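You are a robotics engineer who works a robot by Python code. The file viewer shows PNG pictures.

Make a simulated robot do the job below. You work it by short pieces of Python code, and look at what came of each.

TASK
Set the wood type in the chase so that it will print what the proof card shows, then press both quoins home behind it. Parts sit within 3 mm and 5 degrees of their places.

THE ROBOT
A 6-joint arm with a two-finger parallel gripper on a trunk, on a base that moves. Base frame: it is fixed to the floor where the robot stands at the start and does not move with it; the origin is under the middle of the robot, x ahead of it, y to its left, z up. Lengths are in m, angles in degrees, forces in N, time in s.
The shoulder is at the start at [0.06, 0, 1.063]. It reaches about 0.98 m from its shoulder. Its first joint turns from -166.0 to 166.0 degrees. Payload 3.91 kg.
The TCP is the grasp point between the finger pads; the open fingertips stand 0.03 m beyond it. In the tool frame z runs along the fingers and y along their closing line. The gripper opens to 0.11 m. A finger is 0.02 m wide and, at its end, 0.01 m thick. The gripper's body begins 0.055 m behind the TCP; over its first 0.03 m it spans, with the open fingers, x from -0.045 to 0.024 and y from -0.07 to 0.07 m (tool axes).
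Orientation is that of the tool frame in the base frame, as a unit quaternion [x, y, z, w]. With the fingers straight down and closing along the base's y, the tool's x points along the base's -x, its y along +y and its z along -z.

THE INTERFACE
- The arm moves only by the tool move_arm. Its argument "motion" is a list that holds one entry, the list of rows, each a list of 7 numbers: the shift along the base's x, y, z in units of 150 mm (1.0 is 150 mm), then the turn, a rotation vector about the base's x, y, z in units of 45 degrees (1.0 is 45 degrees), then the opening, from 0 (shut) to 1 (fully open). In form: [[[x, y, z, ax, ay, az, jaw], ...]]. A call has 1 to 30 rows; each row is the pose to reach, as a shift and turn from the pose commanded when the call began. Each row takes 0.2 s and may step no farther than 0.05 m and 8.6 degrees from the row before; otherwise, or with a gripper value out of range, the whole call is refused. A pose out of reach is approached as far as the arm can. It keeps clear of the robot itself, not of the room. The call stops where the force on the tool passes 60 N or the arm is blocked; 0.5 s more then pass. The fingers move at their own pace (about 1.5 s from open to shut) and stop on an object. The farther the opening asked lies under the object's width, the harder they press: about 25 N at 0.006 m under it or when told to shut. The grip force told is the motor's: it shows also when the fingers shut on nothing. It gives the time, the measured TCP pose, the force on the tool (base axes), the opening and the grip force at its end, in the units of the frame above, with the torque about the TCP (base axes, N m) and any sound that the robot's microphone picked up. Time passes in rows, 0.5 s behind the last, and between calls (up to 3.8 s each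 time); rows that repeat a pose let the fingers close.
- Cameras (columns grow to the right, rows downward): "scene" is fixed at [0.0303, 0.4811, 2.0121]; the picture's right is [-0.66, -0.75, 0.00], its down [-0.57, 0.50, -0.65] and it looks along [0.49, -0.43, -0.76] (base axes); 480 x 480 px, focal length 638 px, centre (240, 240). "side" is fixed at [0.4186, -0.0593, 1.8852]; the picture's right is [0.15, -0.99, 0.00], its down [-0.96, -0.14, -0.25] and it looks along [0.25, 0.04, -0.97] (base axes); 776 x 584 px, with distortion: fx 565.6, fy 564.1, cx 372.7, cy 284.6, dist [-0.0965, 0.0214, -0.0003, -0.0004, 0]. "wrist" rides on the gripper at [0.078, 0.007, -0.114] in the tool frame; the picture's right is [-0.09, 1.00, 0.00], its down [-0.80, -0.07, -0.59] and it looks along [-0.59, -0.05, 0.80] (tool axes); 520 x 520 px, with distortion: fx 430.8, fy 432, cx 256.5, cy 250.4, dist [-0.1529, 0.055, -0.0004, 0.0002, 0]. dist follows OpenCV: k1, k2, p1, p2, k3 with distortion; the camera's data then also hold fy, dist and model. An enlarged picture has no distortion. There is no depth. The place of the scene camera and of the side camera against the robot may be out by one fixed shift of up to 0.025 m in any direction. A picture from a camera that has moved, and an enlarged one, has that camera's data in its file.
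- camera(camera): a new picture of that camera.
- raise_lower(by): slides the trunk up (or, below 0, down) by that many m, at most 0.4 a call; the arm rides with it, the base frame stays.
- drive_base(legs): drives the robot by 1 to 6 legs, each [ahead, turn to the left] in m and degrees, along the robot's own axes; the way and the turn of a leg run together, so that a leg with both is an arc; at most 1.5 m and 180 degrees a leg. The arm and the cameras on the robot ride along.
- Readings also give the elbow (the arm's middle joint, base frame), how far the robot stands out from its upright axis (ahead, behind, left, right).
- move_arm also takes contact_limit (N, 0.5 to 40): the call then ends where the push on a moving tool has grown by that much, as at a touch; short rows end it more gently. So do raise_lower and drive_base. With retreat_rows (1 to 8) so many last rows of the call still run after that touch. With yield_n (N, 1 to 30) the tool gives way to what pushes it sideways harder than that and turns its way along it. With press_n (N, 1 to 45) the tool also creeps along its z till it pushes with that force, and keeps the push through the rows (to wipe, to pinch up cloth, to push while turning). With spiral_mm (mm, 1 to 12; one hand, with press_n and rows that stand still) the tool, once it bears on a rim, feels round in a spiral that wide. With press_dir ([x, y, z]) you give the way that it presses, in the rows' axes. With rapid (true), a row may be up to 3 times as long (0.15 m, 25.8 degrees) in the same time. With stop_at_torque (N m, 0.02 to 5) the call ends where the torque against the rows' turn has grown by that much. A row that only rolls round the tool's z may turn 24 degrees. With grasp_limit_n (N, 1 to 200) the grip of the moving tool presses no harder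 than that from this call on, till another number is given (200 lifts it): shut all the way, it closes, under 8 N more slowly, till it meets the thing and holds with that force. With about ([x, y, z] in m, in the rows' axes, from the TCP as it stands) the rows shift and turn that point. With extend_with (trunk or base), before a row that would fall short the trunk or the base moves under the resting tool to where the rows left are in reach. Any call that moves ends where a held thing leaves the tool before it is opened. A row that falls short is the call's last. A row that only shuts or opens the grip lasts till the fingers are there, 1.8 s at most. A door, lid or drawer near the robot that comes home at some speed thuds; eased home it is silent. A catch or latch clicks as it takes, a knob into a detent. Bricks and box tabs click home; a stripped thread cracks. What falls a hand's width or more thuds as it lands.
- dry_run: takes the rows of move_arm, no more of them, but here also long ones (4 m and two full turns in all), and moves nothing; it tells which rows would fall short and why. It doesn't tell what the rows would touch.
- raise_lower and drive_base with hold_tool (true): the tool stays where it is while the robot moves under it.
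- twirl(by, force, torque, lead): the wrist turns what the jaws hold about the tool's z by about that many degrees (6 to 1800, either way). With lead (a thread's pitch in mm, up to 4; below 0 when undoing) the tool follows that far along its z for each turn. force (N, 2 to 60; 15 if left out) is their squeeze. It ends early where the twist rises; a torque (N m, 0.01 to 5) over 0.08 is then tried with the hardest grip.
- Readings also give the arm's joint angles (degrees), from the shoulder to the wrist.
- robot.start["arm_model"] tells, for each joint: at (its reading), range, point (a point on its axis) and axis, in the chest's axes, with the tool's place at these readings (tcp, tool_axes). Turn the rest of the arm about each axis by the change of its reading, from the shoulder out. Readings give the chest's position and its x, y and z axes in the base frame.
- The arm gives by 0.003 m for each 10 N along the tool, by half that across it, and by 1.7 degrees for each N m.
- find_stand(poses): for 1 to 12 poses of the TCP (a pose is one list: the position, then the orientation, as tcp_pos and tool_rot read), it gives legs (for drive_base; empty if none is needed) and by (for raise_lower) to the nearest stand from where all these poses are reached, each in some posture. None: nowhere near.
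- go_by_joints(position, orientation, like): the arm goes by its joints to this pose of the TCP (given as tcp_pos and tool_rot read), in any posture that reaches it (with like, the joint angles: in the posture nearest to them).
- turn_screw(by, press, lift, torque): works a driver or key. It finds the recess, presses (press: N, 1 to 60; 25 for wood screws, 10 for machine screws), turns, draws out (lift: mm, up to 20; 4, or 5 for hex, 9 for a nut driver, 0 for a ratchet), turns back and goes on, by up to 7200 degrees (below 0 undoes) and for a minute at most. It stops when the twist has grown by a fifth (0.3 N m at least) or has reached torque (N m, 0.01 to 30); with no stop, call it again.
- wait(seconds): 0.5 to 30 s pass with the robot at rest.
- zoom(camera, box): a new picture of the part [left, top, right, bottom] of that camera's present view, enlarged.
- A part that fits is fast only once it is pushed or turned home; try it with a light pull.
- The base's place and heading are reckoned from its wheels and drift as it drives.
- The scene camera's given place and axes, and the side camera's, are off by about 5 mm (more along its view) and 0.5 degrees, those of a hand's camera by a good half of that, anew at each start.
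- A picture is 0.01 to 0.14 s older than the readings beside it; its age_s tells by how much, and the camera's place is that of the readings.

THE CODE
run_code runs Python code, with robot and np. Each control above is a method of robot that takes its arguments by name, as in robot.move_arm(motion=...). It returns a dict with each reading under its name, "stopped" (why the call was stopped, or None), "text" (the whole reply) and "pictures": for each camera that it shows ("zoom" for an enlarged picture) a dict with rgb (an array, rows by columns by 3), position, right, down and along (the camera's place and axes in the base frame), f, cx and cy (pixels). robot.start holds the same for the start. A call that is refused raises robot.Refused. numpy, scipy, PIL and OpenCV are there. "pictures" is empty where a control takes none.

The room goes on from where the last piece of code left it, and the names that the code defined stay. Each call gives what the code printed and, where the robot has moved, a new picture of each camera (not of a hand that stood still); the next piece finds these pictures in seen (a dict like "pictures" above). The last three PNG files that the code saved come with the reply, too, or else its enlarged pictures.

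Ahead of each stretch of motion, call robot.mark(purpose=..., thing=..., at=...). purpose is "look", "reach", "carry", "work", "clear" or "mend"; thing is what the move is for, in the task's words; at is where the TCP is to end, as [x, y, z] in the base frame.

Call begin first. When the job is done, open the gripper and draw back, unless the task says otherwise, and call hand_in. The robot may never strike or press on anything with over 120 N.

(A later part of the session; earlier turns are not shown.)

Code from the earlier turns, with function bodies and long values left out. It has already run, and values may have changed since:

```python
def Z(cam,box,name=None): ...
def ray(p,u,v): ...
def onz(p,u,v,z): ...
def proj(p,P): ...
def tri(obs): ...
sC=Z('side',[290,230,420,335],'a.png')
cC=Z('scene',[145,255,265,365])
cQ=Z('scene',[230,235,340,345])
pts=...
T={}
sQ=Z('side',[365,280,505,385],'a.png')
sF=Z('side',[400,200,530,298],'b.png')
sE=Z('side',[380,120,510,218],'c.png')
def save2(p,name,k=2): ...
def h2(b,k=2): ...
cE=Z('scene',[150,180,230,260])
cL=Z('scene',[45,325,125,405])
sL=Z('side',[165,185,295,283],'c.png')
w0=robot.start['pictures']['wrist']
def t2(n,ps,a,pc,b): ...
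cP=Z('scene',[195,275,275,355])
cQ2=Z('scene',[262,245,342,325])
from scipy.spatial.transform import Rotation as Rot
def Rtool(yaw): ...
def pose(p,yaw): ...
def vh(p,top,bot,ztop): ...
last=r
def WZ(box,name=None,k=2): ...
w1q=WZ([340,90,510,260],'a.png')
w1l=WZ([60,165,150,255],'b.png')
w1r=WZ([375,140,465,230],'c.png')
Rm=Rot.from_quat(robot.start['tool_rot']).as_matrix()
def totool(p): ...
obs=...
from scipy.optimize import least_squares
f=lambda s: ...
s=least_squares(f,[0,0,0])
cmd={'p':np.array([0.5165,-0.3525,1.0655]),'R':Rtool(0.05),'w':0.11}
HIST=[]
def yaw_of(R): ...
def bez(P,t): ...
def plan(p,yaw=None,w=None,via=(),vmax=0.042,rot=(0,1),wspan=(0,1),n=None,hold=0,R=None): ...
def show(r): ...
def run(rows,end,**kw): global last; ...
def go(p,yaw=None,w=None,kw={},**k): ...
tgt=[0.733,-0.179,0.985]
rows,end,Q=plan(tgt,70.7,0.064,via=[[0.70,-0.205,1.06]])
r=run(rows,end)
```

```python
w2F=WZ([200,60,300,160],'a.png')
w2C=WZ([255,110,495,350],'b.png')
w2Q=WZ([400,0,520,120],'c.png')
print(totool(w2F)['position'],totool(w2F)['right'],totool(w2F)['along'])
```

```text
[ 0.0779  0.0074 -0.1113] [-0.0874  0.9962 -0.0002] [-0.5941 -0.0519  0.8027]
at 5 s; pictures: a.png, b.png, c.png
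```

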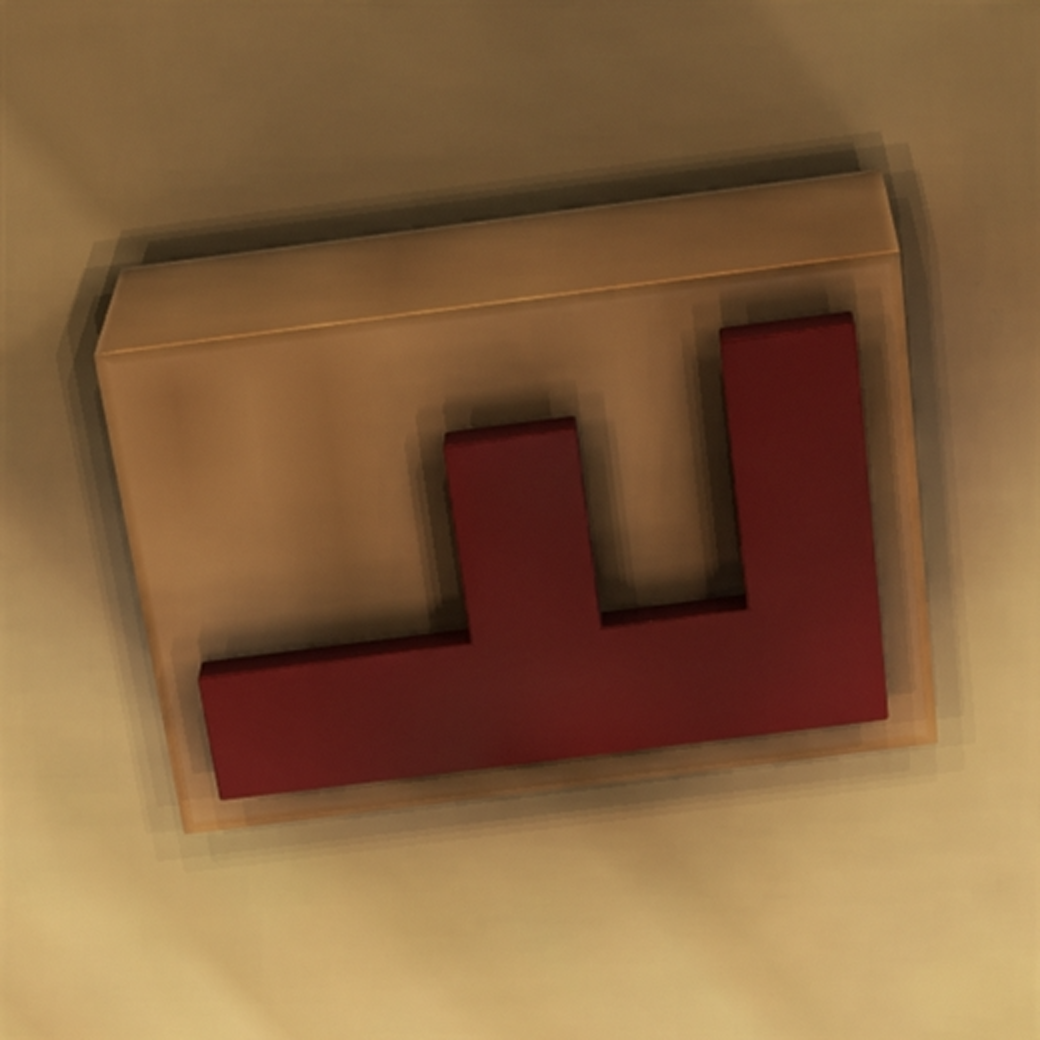

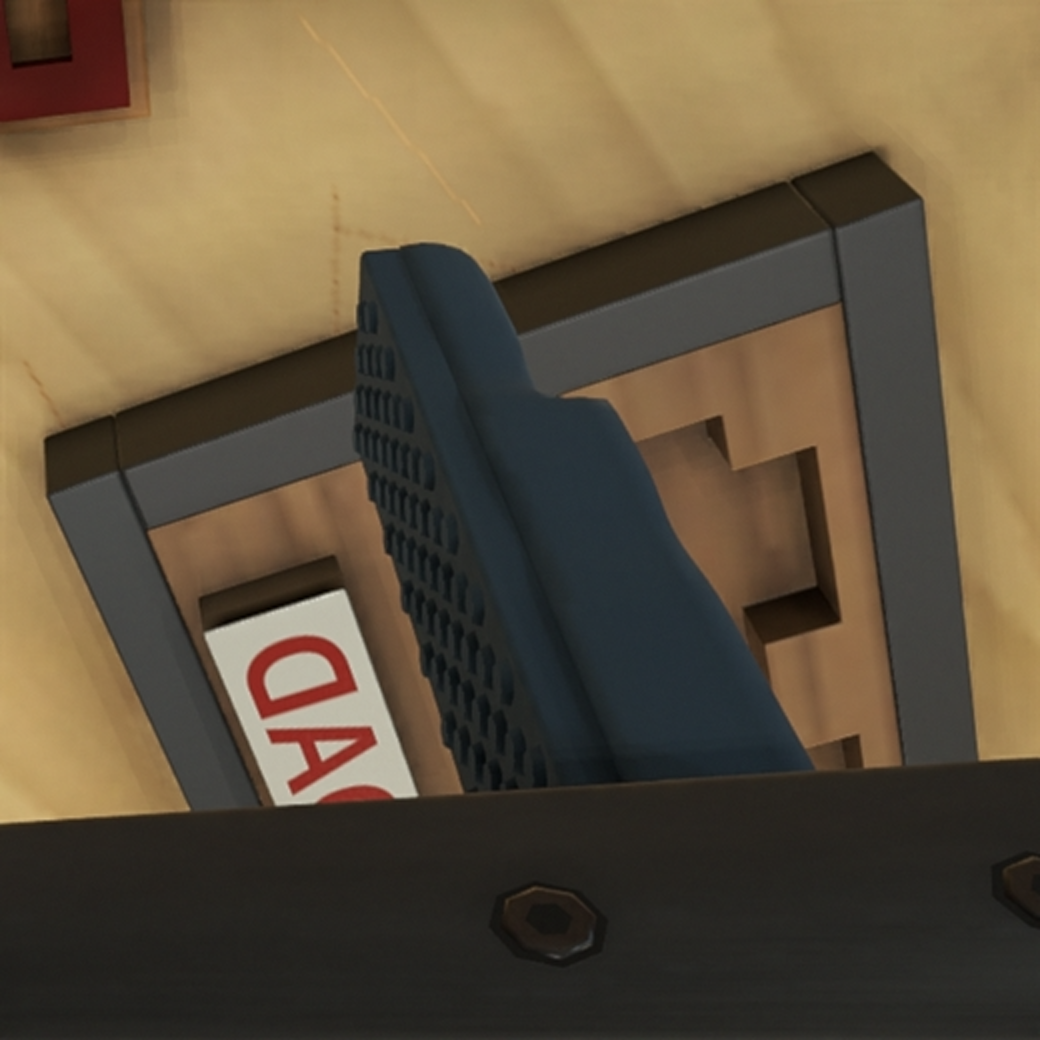

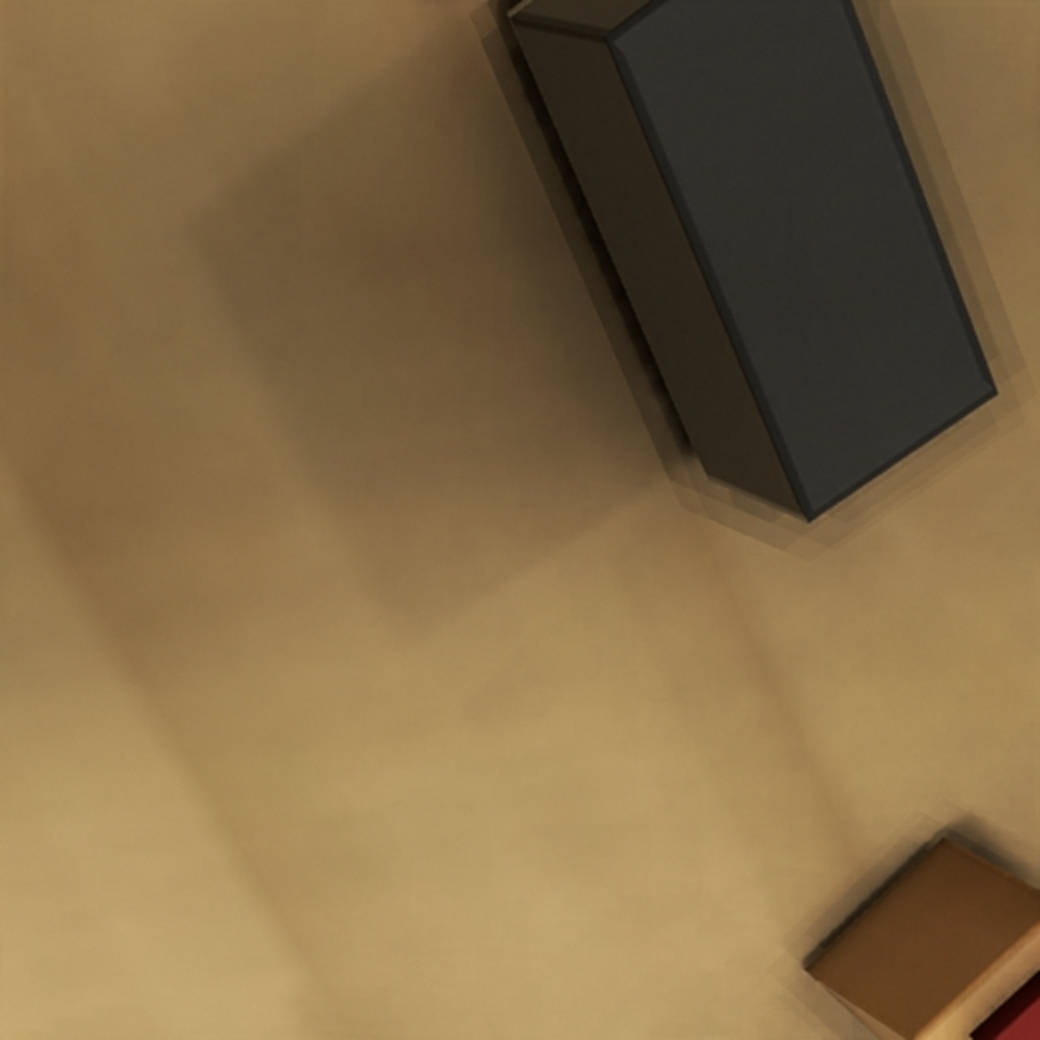

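```python
import copy
# nominal wrist mount
_m=[totool(p) for p in (w1q,w2F)]
MR=Rot.from_matrix([np.c_[q['right'],q['down'],q['along']] for q in _m]).mean()
MP=np.array([0.078,0.007,-0.1138])
P0=dict(zt=0.833,ch_x=0.688,ch_y=-0.007,ch_a=-2.4,L=0.188,W=0.145,H=0.0193,pl=0.133,pf=0.0105,pn=-0.038,qo=0.0545,qi=0.0142,qb=-0.0505,pd=0.0115,nl=0.1277,nf=0.0545,nn=0.030,nh=0.011,bl=0.0473,bh=0.019,ql=0.039,qw=0.0135,qh=0.019,fhw=0.0096,fe=0.0)
PRI={k:(v,0.02) for k,v in P0.items()};PRI['ch_a']=(-2.4,10);PRI['fe']=(0,0.0005);PRI['fhw']=(0.0097,0.0005)
def addp(k,v,s): P0[k]=v;PRI[k]=(v,s)
# boxes: corner 1..4 in local (a,b): F:1=(-w,+l) 2=(+w,+l) 3=(+w,-l) 4=(-w,-l); angle = direction of +b
def addbox(n,x,y,a,kind):
    addp(n+'_x',x,0.03);addp(n+'_y',y,0.03);addp(n+'_a',a,20);BOX[n]=kind
BOX={}
for n,w in dict(F=.029,E=.030,L=.0275,I=.0132,Z=.0313).items(): addp('w'+n,w,0.005)
for n in('F','E','L','I','Z','Qa','Qb'):
    c1,c3,c4=T[n+'1'],T[n+'3'],T[n+'4'];c=(c1+c3)/2+[0.009,-0.022,0]
    d=c1-c4;addbox(n,c[0],c[1],np.degrees(np.arctan2(d[1],d[0])),n)
for cam in('side','scene','mount','shift'):
    for i in range(3):
        addp(f'{cam}_t{i}',0.0,{'mount':0.003,'shift':0.015}.get(cam,0.006))
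        if cam!='shift': addp(f'{cam}_r{i}',0.0,0.3 if cam=='mount' else 0.5)
for i in range(3): addp(f'cb{i}',0.0,0.001)
def chase_local(P,k):
    z=P['H']
    base={'FL':(-P['L']/2,P['W']/2),'FR':(P['L']/2,P['W']/2),'NR':(P['L']/2,-P['W']/2),'NL':(-P['L']/2,-P['W']/2)}
    pk={'pFL':(-P['pl']/2,P['pf']),'pFR':(P['pl']/2,P['pf']),'pNR':(P['pl']/2,P['pn']),'pNL':(-P['pl']/2,P['pn']),
        'q2Rt':(P['qo'],P['pn']),'q2R':(P['qo'],P['qb']),'mR':(P['qi'],P['pn']),'q2L':(P['qi'],P['qb']),
        'q1Lt':(-P['qo'],P['pn']),'q1L':(-P['qo'],P['qb']),'mL':(-P['qi'],P['pn']),'q1R':(-P['qi'],P['qb'])}
    nv={'nFL':(-P['nl']/2,P['nf']),'nFR':(P['nl']/2,P['nf']),'nNR':(P['nl']/2,P['nn']),'nNL':(-P['nl']/2,P['nn'])}
    low=k.endswith('_');k=k.rstrip('_')
    if k in base: return (*base[k],0 if low else z)
    if k in pk: return (*pk[k],z-P['pd'] if low else z)
    if k in nv: return (*nv[k],z if low else z+P['nh'])
def l2w(x,y,a,loc,z0):
    a=np.radians(a);return np.array([x+loc[0]*np.sin(a)+loc[1]*np.cos(a),y-loc[0]*np.cos(a)+loc[1]*np.sin(a),z0+loc[2]])
def ch2w(P,loc): return l2w(P['ch_x'],P['ch_y'],P['ch_a'],loc,P['zt'])
def w2ch(P,X):
    a=np.radians(P['ch_a']);d=np.array(X)-[P['ch_x'],P['ch_y'],P['zt']]
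    return np.array([d[0]*np.sin(a)-d[1]*np.cos(a),d[0]*np.cos(a)+d[1]*np.sin(a),d[2]])
def dims(P,kind):
    if kind[0]=='Q': return P['ql'],P['qw'],P['qh']
    if kind=='F' or kind=='Z': return P['w'+kind],P['bl'],P['bh']
    return P['bl'],P['w'+kind],P['bh']
SG={1:(-1,1),2:(1,1),3:(1,-1),4:(-1,-1)}
def point(P,k):
    l=chase_local(P,k)
    if l is not None: return ch2w(P,l)
    low=k.endswith('_');k=k.rstrip('_');n,i=k[:-1],int(k[-1])
    da,db,h=dims(P,BOX[n]);s=SG[i]
    if n+'_z' in P: z0=P['zt']+P['H']-P['pd']+P[n+'_z']
    else: z0=P['zt']
    return l2w(P[n+'_x'],P[n+'_y'],P[n+'_a'],(s[0]*da/2,s[1]*db/2,0 if low else h),z0)
STOP={}
def addstop(n,pic,usecmd=True):
    STOP[n]=dict(tcp=pic['tcp'],R=Rot.from_quat(pic['quat']),cp=pic['position'],cR=Rot.from_matrix(np.c_[pic['right'],pic['down'],pic['along']]),w=pic['w'],cmd=cmd['p'].copy() if usecmd else None)
    for i in range(3): addp(f's{n}_t{i}',0.0,0.001);addp(f's{n}_r{i}',0.0,0.12)
def v3(P,k): return np.array([P[k+'0'],P[k+'1'],P[k+'2']])
def stop_pose(P,n):
    s=STOP[n];return s['tcp']+v3(P,f's{n}_t'),Rot.from_rotvec(np.radians(v3(P,f's{n}_r')))*s['R']
def mount(P): return MP+v3(P,'mount_t'),MR*Rot.from_rotvec(np.radians(v3(P,'mount_r')))
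def camof(P,pic,src):
    if src in('side','scene'):
        pos=pic['position']+v3(P,src+'_t')+v3(P,'shift_t');R=Rot.from_matrix(np.c_[pic['right'],pic['down'],pic['along']])*Rot.from_rotvec(np.radians(v3(P,src+'_r')))
    elif src=='tool': pos,R=mount(P)
    else:
        p,Rt=stop_pose(P,src);mp,mr=mount(P);pos=p+Rt.apply(mp);R=Rt*mr
    m=R.as_matrix();q={k:pic[k] for k in('f','cx','cy','fy','dist','rgb') if k in pic};q.update(position=pos,right=m[:,0],down=m[:,1],along=m[:,2]);return q
OBS=[];FOBS=[]
def ob(pic,src,d,k=2,sig=1.0): OBS.append((pic,src,{n:h2(uv,k) for n,uv in d.items()},sig))
def resid(P,verbose=False):
    out=[(P[k]-PRI[k][0])/PRI[k][1] for k in P]
    for n,s in STOP.items():
        p,Rt=stop_pose(P,n)
        out+=list((p+Rt.apply(MP)-s['cp'])/0.001)+list(np.degrees((Rt*MR*s['cR'].inv()).as_rotvec())/0.12)
        if s['cmd'] is not None: out+=list((p-s['cmd']-v3(P,'cb'))/0.0006)
    for pic,src,d,sig in OBS:
        c=camof(P,pic,src);e=proj(c,[point(P,k) for k in d])-np.array(list(d.values()))
        out+=list(e.ravel()/sig)
        if verbose and np.abs(e).max()>verbose*sig: print(src,{k:tuple(np.round(x,1).tolist()) for k,x in zip(d,e) if np.abs(x).max()>verbose*sig})
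    for pic,sx,sy,uv in FOBS:
        c=camof(P,pic,'tool');e=proj(c,[sx*P['fhw'],sy*(pic['w']/2+P['fe']),0.03])[0]-uv
        out+=list(e/2.5)
        if verbose and np.abs(e).max()>3: print('finger',e)
    return np.array(out)
def solve(verbose=2):
    global PP,SD
    ks=list(P0);sc=np.array([PRI[k][1] for k in ks])
    s=least_squares(lambda x:resid(dict(zip(ks,x*sc))),np.array([P0[k] for k in ks])/sc,loss='soft_l1',f_scale=2,max_nfev=25,x_scale='jac')
    PP=dict(zip(ks,s.x*sc));P0.update(PP);SD=dict(zip(ks,np.sqrt(np.diag(np.linalg.inv(s.jac.T@s.jac)))*sc))
    print('cost',round(s.cost,1),'n',len(s.fun));resid(PP,verbose)
def rep(ks): print('  '.join(f"{k}={PP[k]*(1 if (k.endswith('_a') or '_r' in k) else 1000):.2f}±{SD[k]*(1 if (k.endswith('_a') or '_r' in k) else 1000):.2f}" for k in ks))
ob(sC,'side',{k:v[0] for k,v in pts.items()}|{'pNL':(164,361),'q1Lt':(197,369),'q1L':(190,408),'q1R':(308,429),'q2L':(393,446),'pFL_':(197,237)},1)
ob(cC,'scene',{k:v[1] for k,v in pts.items() if k!='q2R'}|{'NL_':(371,877),'NR_':(922,497),'pFR_':(658,342),'nNL_':(233,517),'q1L':(441,703),'q1Lt':(412,671)})
ob(cP,'scene',{'pFR':(385,178),'pFR_':(385,214),'q2Rt':(499,379),'q2Rt_':(499,415),'mL':(198,583),'mL_':(198,618),'nNR':(307,84),'nNR_':(307,119),'NR':(787,385),'NR_':(786,445),'pNR':(548,343),'q2R':(545,427),'q1R':(243,632),'q2L':(370,545),'mR':(324,498),'I1':(862,667),'I1_':(861,723)})
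ob(sE,'side',{'E1':(302,166),'E3':(448,230),'E4':(310,243),'E4_':(307,268),'E3_':(443,255)},1)
ob(cE,'scene',{'E1':(158,342),'E3':(410,266),'E4':(268,399),'E4_':(274,459),'E3_':(415,326)})
ob(sL,'side',{'L1':(360,222),'L2':(502,200),'L3':(511,278),'L4':(367,298),'L3_':(522,296),'L4_':(381,317)},1)
ob(cL,'scene',{'L1':(421,347),'L2':(599,146),'L3':(720,214),'L4':(546,419),'L3_':(737,268),'L4_':(562,474)})
ob(sF,'side',{'F1':(273,348),'F2':(355,386),'F3':(297,514),'F4':(213,476),'F4_':(207,490)},1)
ob(sQ,'side',{'Z1':(566,84),'Z2':(651,121),'Z3':(600,246),'Z4':(512,208),'Z4_':(505,217),'I1':(56,416),'I2':(189,360),'I3':(204,397),'I4':(71,452),'Qa1':(327,366),'Qa2':(444,352),'Qa3':(450,393),'Qa4':(333,406),'Qb1':(583,315),'Qb2':(699,298),'Qb3':(706,338),'Qb4':(590,355)},1)
ob(cQ,'scene',{'F1':(98,132),'F2':(199,98),'F3':(271,221),'F4':(173,258),'F4_':(173,298),'Z1':(397,181),'Z2':(501,143),'Z3':(585,267),'Z4':(481,308),'Z4_':(479,349),'I1':(322,835),'I2':(375,681),'I3':(427,693),'I4':(376,848)})
ob(cQ2,'scene',{'Qa1':(295,657),'Qa2':(405,514),'Qa3':(468,547),'Qa4':(358,687),'Qb1':(502,326),'Qb2':(597,190),'Qb3':(659,218),'Qb4':(565,355),'Z1':(162,131),'Z2':(305,77),'Z3':(420,249),'Z4':(276,304),'Z4_':(274,362)})
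addstop('1',w1q,False);addstop('2',w2F)
ob(w1q,'1',obs)
ob(w2F,'2',{'F2':(97,356),'F3':(900,251),'F4':(936,741),'F1':(186,833),'F2_':(120,270),'F3_':(880,171)},sig=1.5)
ob(w2C,'2',{'FR':(49,498),'FR_':(45,438),'NR':(923,200),'NR_':(874,151),'nFR':(206,632),'nNR':(345,589),'nFR_':(200,599),'nNR_':(335,556),'pNR':(722,415),'q2Rt':(733,469),'q2R':(816,447),'q2L':(841,622),'mR':(764,644),'mR_':(743,606),'q2L_':(816,587),'q1R':(859,735)})
ob(w2Q,'2',{'Qa1':(809,522),'Qa4':(998,393),'Qa2':(608,38),'I2_':(804,967),'I3_':(945,836)},sig=1.5)
FOBS+=[(w1l,1,-1,h2((583,230))),(w1l,-1,-1,h2((734,692))),(w1r,1,1,h2((328,256))),(w1r,-1,1,h2((265,745)))]
solve()
def repall():
    rep(['zt','ch_x','ch_y','ch_a','L','W','H','pl','pf','pn','qo','qi','qb','pd','nl','nf','nn','nh','bl','bh','ql','qw','qh','fhw','fe']);rep(['w'+n for n in'FELIZ'])
    rep([f'{c}{i}' for c in('mount_t','mount_r','shift_t','cb') for i in range(3)])
repall()
for n in BOX: rep([n+'_x',n+'_y',n+'_a'])
for n in STOP: rep([f's{n}_t{i}' for i in range(3)]+[f's{n}_r{i}' for i in range(3)])
```

```text
cost 67.1 n 442
side {'pNL': (-0.7, 2.2)}
side {'E4': (2.1, -0.3)}
1 {'Qb1': (2.0, 0.2)}
zt=820.02±1.75  ch_x=692.57±0.83  ch_y=1.27±1.26  ch_a=-2.18±0.13  L=190.79±0.81  W=146.91±0.66  H=18.50±0.26  pl=134.99±0.61  pf=10.41±0.21  pn=-38.72±0.22  qo=55.47±0.26  qi=14.54±0.13  qb=-52.37±0.27  pd=11.99±0.32  nl=129.38±0.58  nf=55.73±0.32  nn=30.26±0.23  nh=11.08±0.35  bl=47.79±0.22  bh=18.51±0.23  ql=39.53±0.20  qw=13.77±0.13  qh=20.09±0.33  fhw=9.55±0.12  fe=0.25±0.40
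wF=29.67±0.20  wE=29.36±0.38  wL=27.53±0.27  wI=13.57±0.21  wZ=31.54±0.25
mount_t0=0.92±0.73  mount_t1=-0.10±0.51  mount_t2=-0.32±1.05  mount_r0=0.19±0.15  mount_r1=0.10±0.15  mount_r2=-0.01±0.08  shift_t0=10.83±5.47  shift_t1=-10.36±4.89  shift_t2=-8.23±5.45  cb0=0.46±0.69  cb1=-0.48±0.67  cb2=-0.93±0.74
F_x=739.35±0.83  F_y=-174.53±0.78  F_a=-17.04±0.18
E_x=989.41±1.75  E_y=-136.26±1.17  E_a=14.06±0.35
L_x=770.90±1.26  L_y=244.16±2.20  L_a=17.60±0.26
I_x=568.07±0.78  I_y=-84.31±0.98  I_a=30.94±0.30
Z_x=672.78±0.75  Z_y=-225.03±0.70  Z_a=-15.88±0.25
Qa_x=589.75±0.71  Qa_y=-168.37±0.76  Qa_a=14.72±0.24
Qb_x=620.15±0.73  Qb_y=-251.71±0.66  Qb_a=16.93±0.31
s1_t0=-0.19±0.68  s1_t1=-0.17±0.65  s1_t2=-0.48±0.63  s1_r0=-0.04±0.08  s1_r1=0.01±0.08  s1_r2=-0.00±0.08
s2_t0=-0.38±0.60  s2_t1=0.14±0.57  s2_t2=-0.44±0.63  s2_r0=0.03±0.08  s2_r1=0.04±0.08  s2_r2=0.03±0.08
at 5 s; pictures: none, as the robot has not moved
```

```python
tgt=[PP['F_x'],PP['F_y'],0.885]
robot.mark(purpose="reach",thing="wood type F",at=[tgt[0],tgt[1],0.863])
r=go(tgt,PP['F_a']+90,0.064,vmax=0.03)
w3F=WZ([170,110,360,300],'a.png')
w3Z=WZ([230,0,400,170],'b.png')
```

```text
t 6.5 tcp [0.7406, -0.1724, 0.8828] yaw 73.01 rot [-0.595, 0.804, 0.002, 0.0] F [0.2, -0.5, 0.3] T [0.0, 0.02, 0.0] w 0.0637 g 0.0 stop None
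    ['joint angles: [19.7, 36.2, 0.0, 107.4, -0.1, 36.7, -92.5]', "joints allow a turn about the tool's z of: [260.0, -80.0]", 'trunk travel left (down, up): [-0.488, 0.122]']
    cmd [ 0.7393 -0.1745  0.885 ] err mm [ 1.2505  2.1265 -2.2   ]
at 6 s; pictures: scene, wrist, side, a.png, b.png
```

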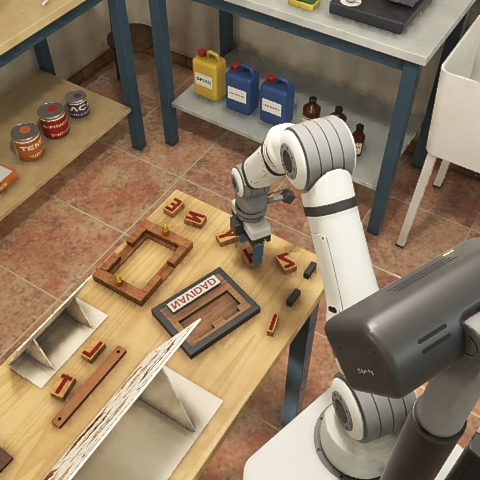

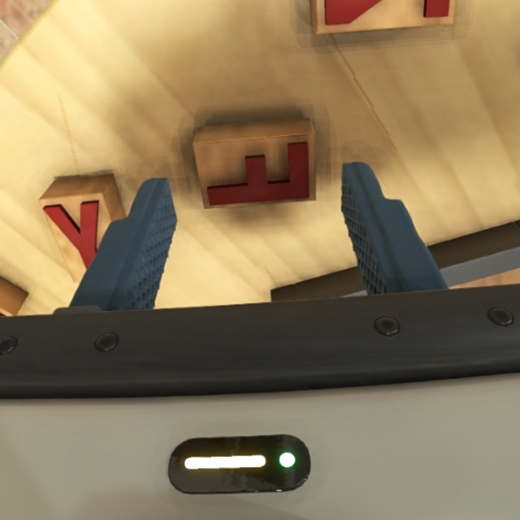

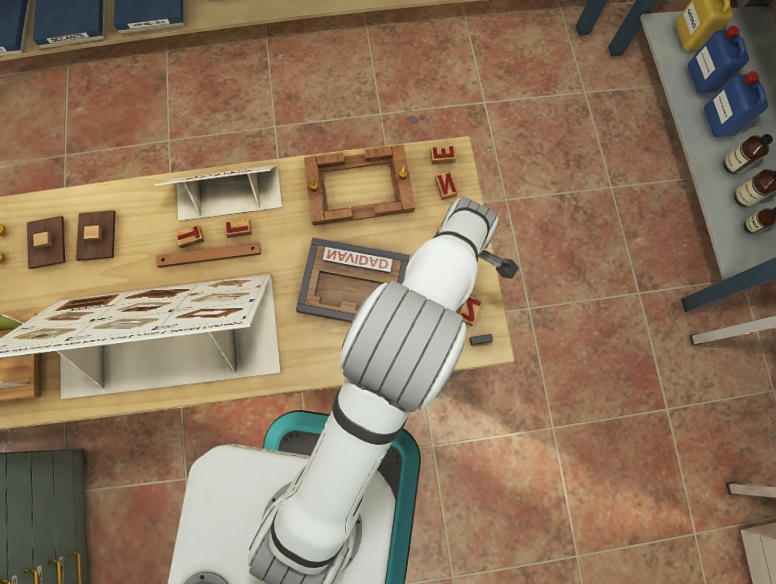

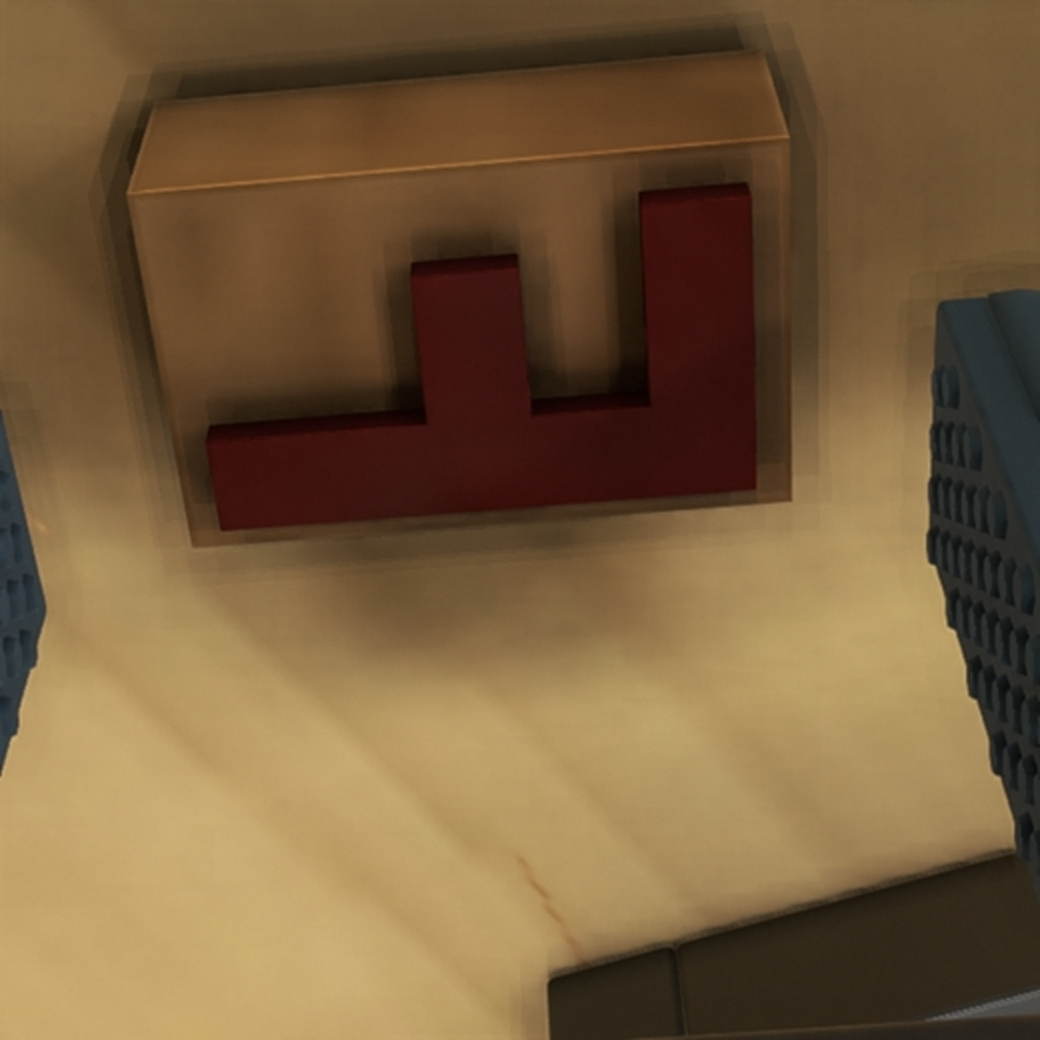

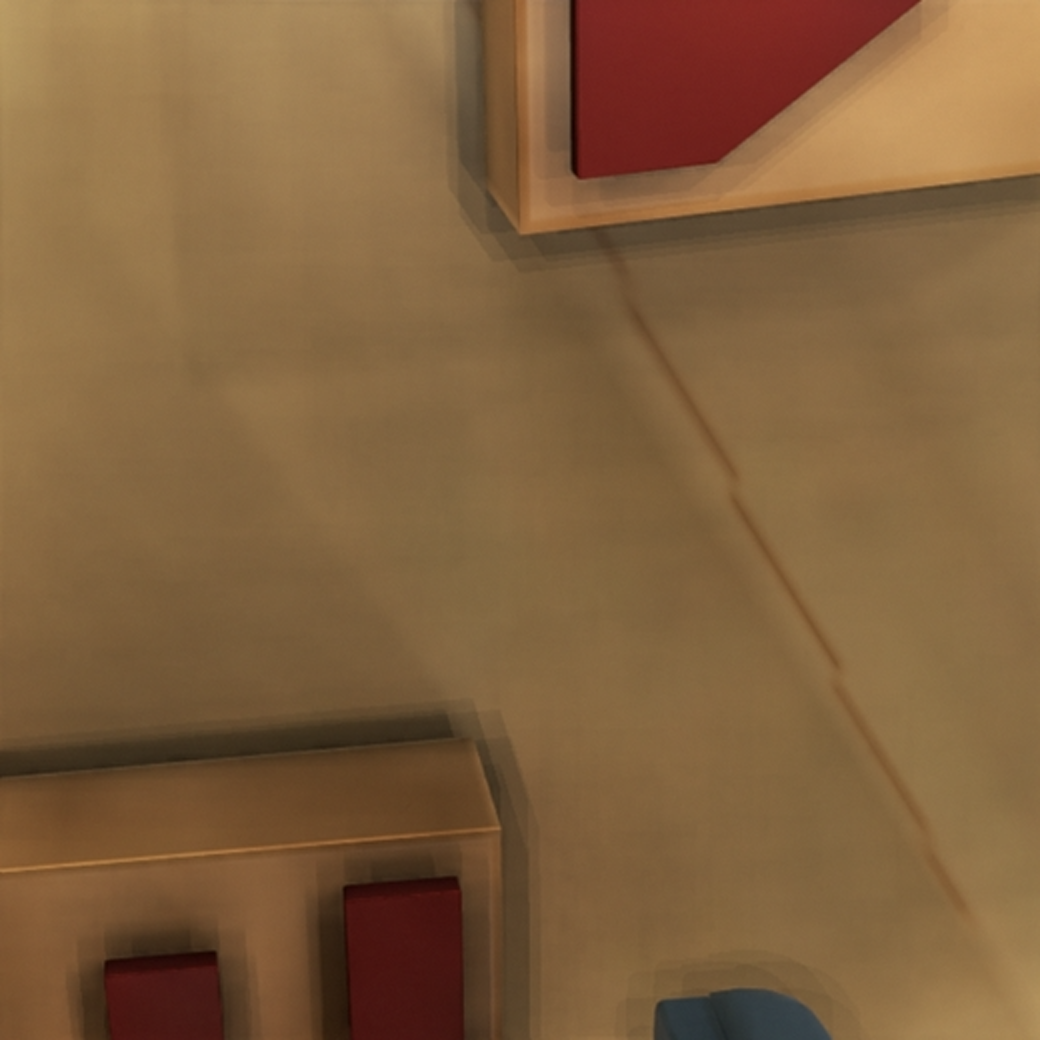

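```python
addstop('3',w3F)
ob(w3F,'3',{'F2':(127,193),'F3':(790,135),'F4':(793,500),'F1':(192,548),'F2_':(153,102),'F3_':(763,51),'FR_':(548,980)})
ob(w3Z,'3',{'Z1':(521,235),'Z1_':(488,188),'F3':(501,828),'F3_':(474,738)})
FOBS+=[(w3F,1,1,h2((938,301))),(w3F,-1,-1,h2((47,610)))]
solve();repall()
for n in ('F',): rep([n+'_x',n+'_y',n+'_a'])
for n in STOP:
    rep([f's{n}_t{i}' for i in range(3)]+[f's{n}_r{i}' for i in range(3)])
    p,Rt=stop_pose(PP,n);s=STOP[n];print('   cam resid',(p+Rt.apply(MP)-s['cp'])*1000,'cmd',None if s['cmd'] is None else (p-s['cmd'])*1000,p)
```

```text
cost 80.9 n 483
side {'pNL': (-0.7, 2.2)}
1 {'Qb1': (2.0, 0.1)}
3 {'FR_': (0.3, 2.5)}
zt=820.11±1.34  ch_x=692.73±0.62  ch_y=1.33±1.06  ch_a=-2.23±0.12  L=191.10±0.68  W=147.04±0.54  H=18.47±0.23  pl=135.09±0.52  pf=10.43±0.21  pn=-38.76±0.19  qo=55.51±0.23  qi=14.56±0.13  qb=-52.44±0.24  pd=12.01±0.32  nl=129.46±0.51  nf=55.78±0.29  nn=30.28±0.22  nh=11.12±0.34  bl=47.94±0.19  bh=18.44±0.20  ql=39.56±0.18  qw=13.78±0.13  qh=20.00±0.30  fhw=9.59±0.11  fe=0.50±0.35
wF=29.82±0.15  wE=29.40±0.37  wL=27.58±0.26  wI=13.57±0.21  wZ=31.69±0.21
mount_t0=1.33±0.64  mount_t1=0.02±0.42  mount_t2=-0.90±0.95  mount_r0=0.16±0.13  mount_r1=0.07±0.13  mount_r2=-0.01±0.08  shift_t0=9.63±5.32  shift_t1=-10.63±4.81  shift_t2=-7.40±5.18  cb0=0.67±0.56  cb1=0.13±0.59  cb2=-1.27±0.60
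F_x=739.47±0.58  F_y=-174.62±0.68  F_a=-17.05±0.14
s1_t0=-0.24±0.65  s1_t1=-0.25±0.62  s1_t2=-0.65±0.61  s1_r0=-0.05±0.08  s1_r1=0.02±0.08  s1_r2=-0.01±0.07
   cam resid [-0.0786  0.5775  0.2487] cmd None [ 0.5167 -0.3522  1.0654]
s2_t0=-0.24±0.47  s2_t1=0.27±0.47  s2_t2=-0.66±0.52  s2_r0=0.01±0.08  s2_r1=0.04±0.08  s2_r2=0.01±0.07
   cam resid [0.1835 0.0449 1.8121] cmd [ 0.7555 -0.5346 -1.4594] [ 0.7338 -0.1795  0.9835]
s3_t0=-0.43±0.48  s3_t1=-1.27±0.48  s3_t2=0.72±0.54  s3_r0=-0.08±0.10  s3_r1=0.10±0.09  s3_r2=-0.06±0.08
   cam resid [0.0635 0.3129 0.1102] cmd [ 0.8198  0.8592 -1.4797] [ 0.7402 -0.1737  0.8835]
at 6 s; pictures: none, as the robot has not moved
```

```python
GH=0.0126  # fingertip height over the block's foot
def aim(target,stop):
    """command that puts the true TCP at target, from the fitted pose of the present stop"""
    return cmd['p']+np.array(target)-stop_pose(PP,stop)[0]
def grasp(p,yaw,wclose,**k):
    rows,end,Q=plan(p,yaw,None,vmax=0.008,**k)
    rows.append(rows[-1][:]);rows.append(rows[-1][:6]+[wclose/0.11]);end['w']=wclose
    return run(rows,end)
tgt=np.array([PP['F_x'],PP['F_y'],PP['zt']+GH+0.03])
robot.mark(purpose="reach",thing="wood type F",at=tgt.tolist())
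r=grasp(aim(tgt,'3'),PP['F_a']+90,0.040)
w4F=WZ([170,110,360,300],'a.png')
```

```text
t 8.2 tcp [0.7392, -0.1739, 0.863] yaw 72.85 rot [-0.594, 0.805, 0.002, -0.001] F [0.0, 1.0, 0.2] T [0.0, 0.0, -0.02] w 0.0471 g 17.8 stop None
    ['mean force: [0.1, 0.18, -0.18]', 'joint angles: [19.9, 38.3, 0.0, 107.7, -0.1, 34.1, -92.6]', "joints allow a turn about the tool's z of: [260.0, -80.0]", 'trunk travel left (down, up): [-0.488, 0.122]']
    cmd [ 0.7386 -0.1755  0.8642] err mm [ 0.5522  1.5767 -1.1947]
at 8 s; pictures: scene, wrist, side, a.png
```

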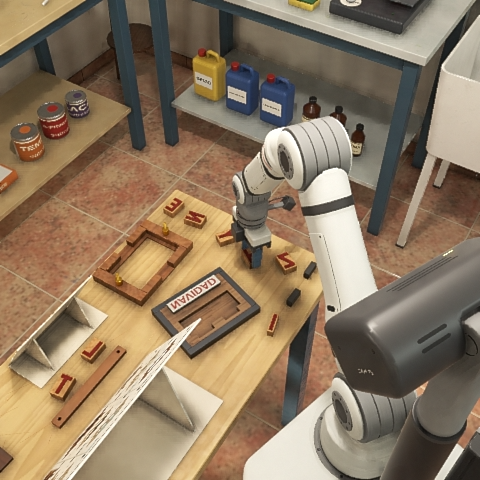

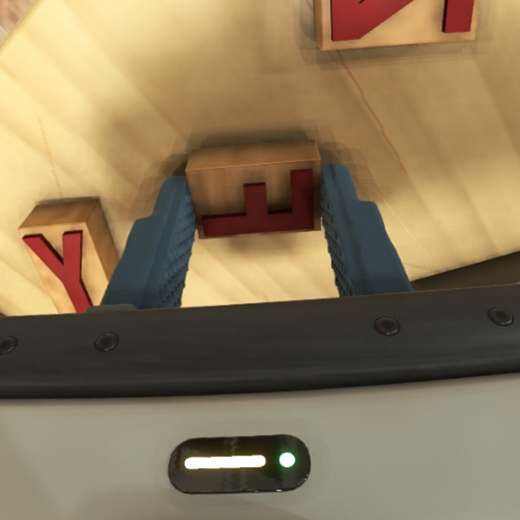

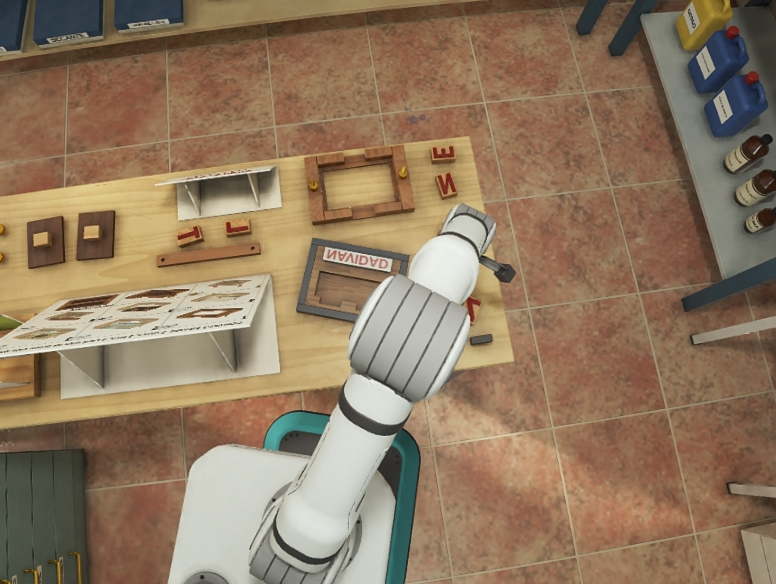

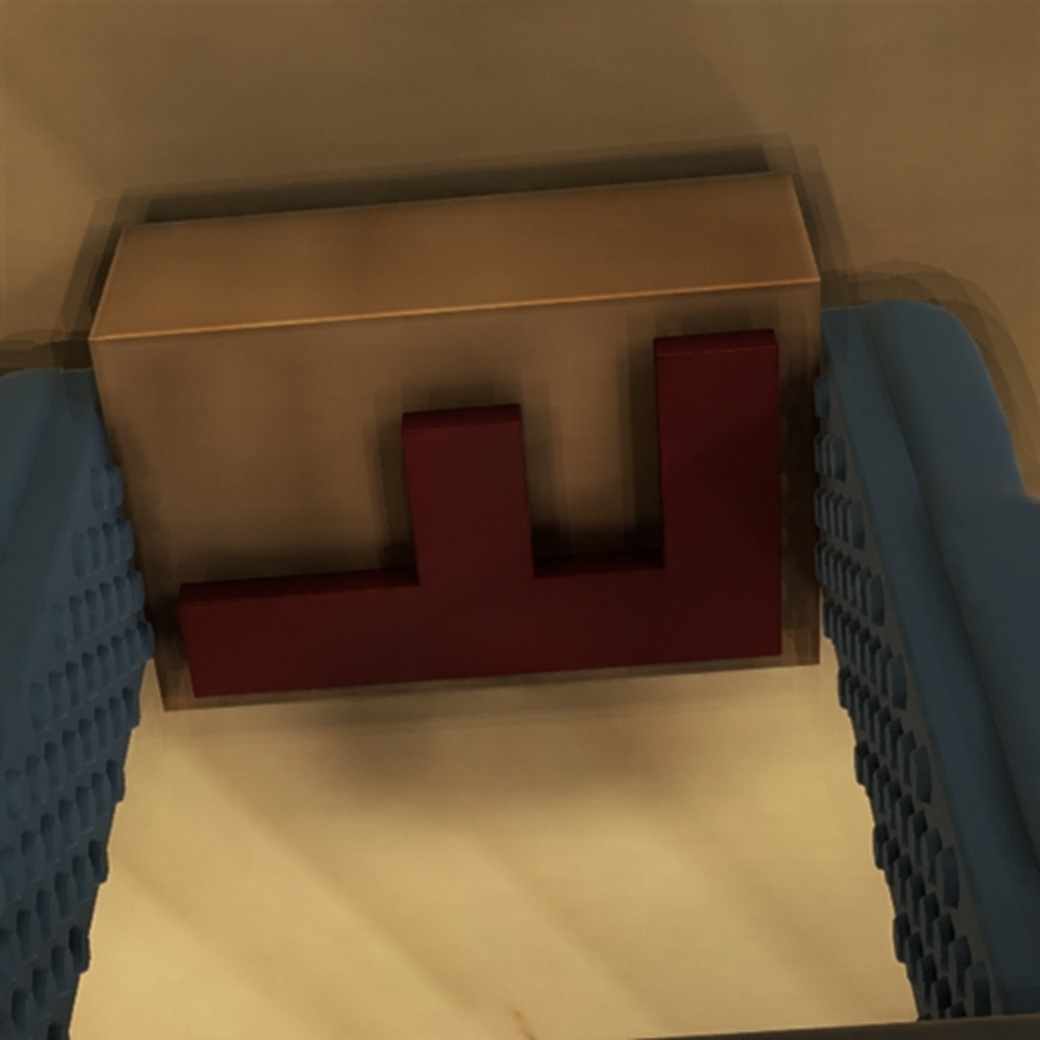

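```python
def heldfit(pic,d,dm,k=2):
    """pose of a held box in the tool frame; corners: A=(+x,-y) B=(+x,+y) C=(-x,+y) D=(-x,-y); '_' = foot"""
    c=camof(PP,pic,'tool');sg={'A':(1,-1),'B':(1,1),'C':(-1,1),'D':(-1,-1)}
    L_=np.array([[sg[n[0]][0]*dm[0]/2,sg[n[0]][1]*dm[1]/2,0 if n.endswith('_') else -dm[2]] for n in d]);U=np.array([h2(v,k) for v in d.values()])
    f=lambda x:np.r_[(proj(c,Rot.from_rotvec(np.radians(x[3:])).apply(L_)+x[:3])-U).ravel(),x[3:]/1.0]
    s=least_squares(f,[0,0,0.043,0,0,0],x_scale=[1e-3]*3+[1]*3)
    print('held foot centre mm',s.x[:3]*1000,'rot',s.x[3:],'res',np.abs(s.fun[:-3]).max().round(2));return s.x
hF=heldfit(w4F,{'A':(90,340),'B':(821,279),'C':(819,663),'D':(165,712),'A_':(123,226),'B_':(790,172)},(PP['wF'],PP['bl'],PP['bh']))
def slots():
    ws=[PP['w'+n] for n in'FELIZ'];g=(PP['pl']-sum(ws))/6;a=-PP['pl']/2;o={}
    for n,w in zip('FELIZ',ws): o[n]=a+g+w/2;a+=g+w
    return o,g
print(slots())
bmid=(PP['pf']+PP['pn'])/2
hov=ch2w(PP,(slots()[0]['F'],bmid,PP['H']+0.005+GH+0.03))
bias=cmd['p']-np.array([PP['F_x'],PP['F_y'],PP['zt']+GH+0.03])
robot.mark(purpose="carry",thing="wood type F",at=(hov-[0,0,0.017]).tolist())
p1=hov+bias
r=go(p1,PP['ch_a']+90,via=[cmd['p']+[0,0,0.085],p1+[0,0,0.05]],vmax=0.032,rot=(0.15,0.9))
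w5a=WZ([150,0,410,260],'a.png')
w5F=WZ([170,110,360,300],'b.png')
```

```text
held foot centre mm [-0.3805 -0.1207 42.431 ] rot [ 0.2028 -0.2058  0.0229] res 0.62
({'F': np.float64(-0.05213375992738327), 'E': np.float64(-0.022020059153634218), 'L': np.float64(0.0069769342204551365), 'I': np.float64(0.028059189885723847), 'Z': np.float64(0.05119595643901777)}, np.float64(0.0005038054263770316))
t 11.0 tcp [0.6799, 0.0529, 0.8873] yaw 87.89 rot [-0.694, 0.72, 0.0, 0.0] F [-0.4, -0.8, -0.1] T [-0.01, 0.0, -0.02] w 0.0468 g 24.7 stop None
    ['joint angles: [-7.0, 27.7, 0.0, 124.0, 0.1, 28.3, -80.8]', "joints allow a turn about the tool's z of: [250.0, -90.0]", 'trunk travel left (down, up): [-0.488, 0.122]']
    cmd [0.6798 0.0531 0.8877] err mm [ 0.1131 -0.2144 -0.3654]
at 11 s; pictures: scene, wrist, side, a.png, b.png
```

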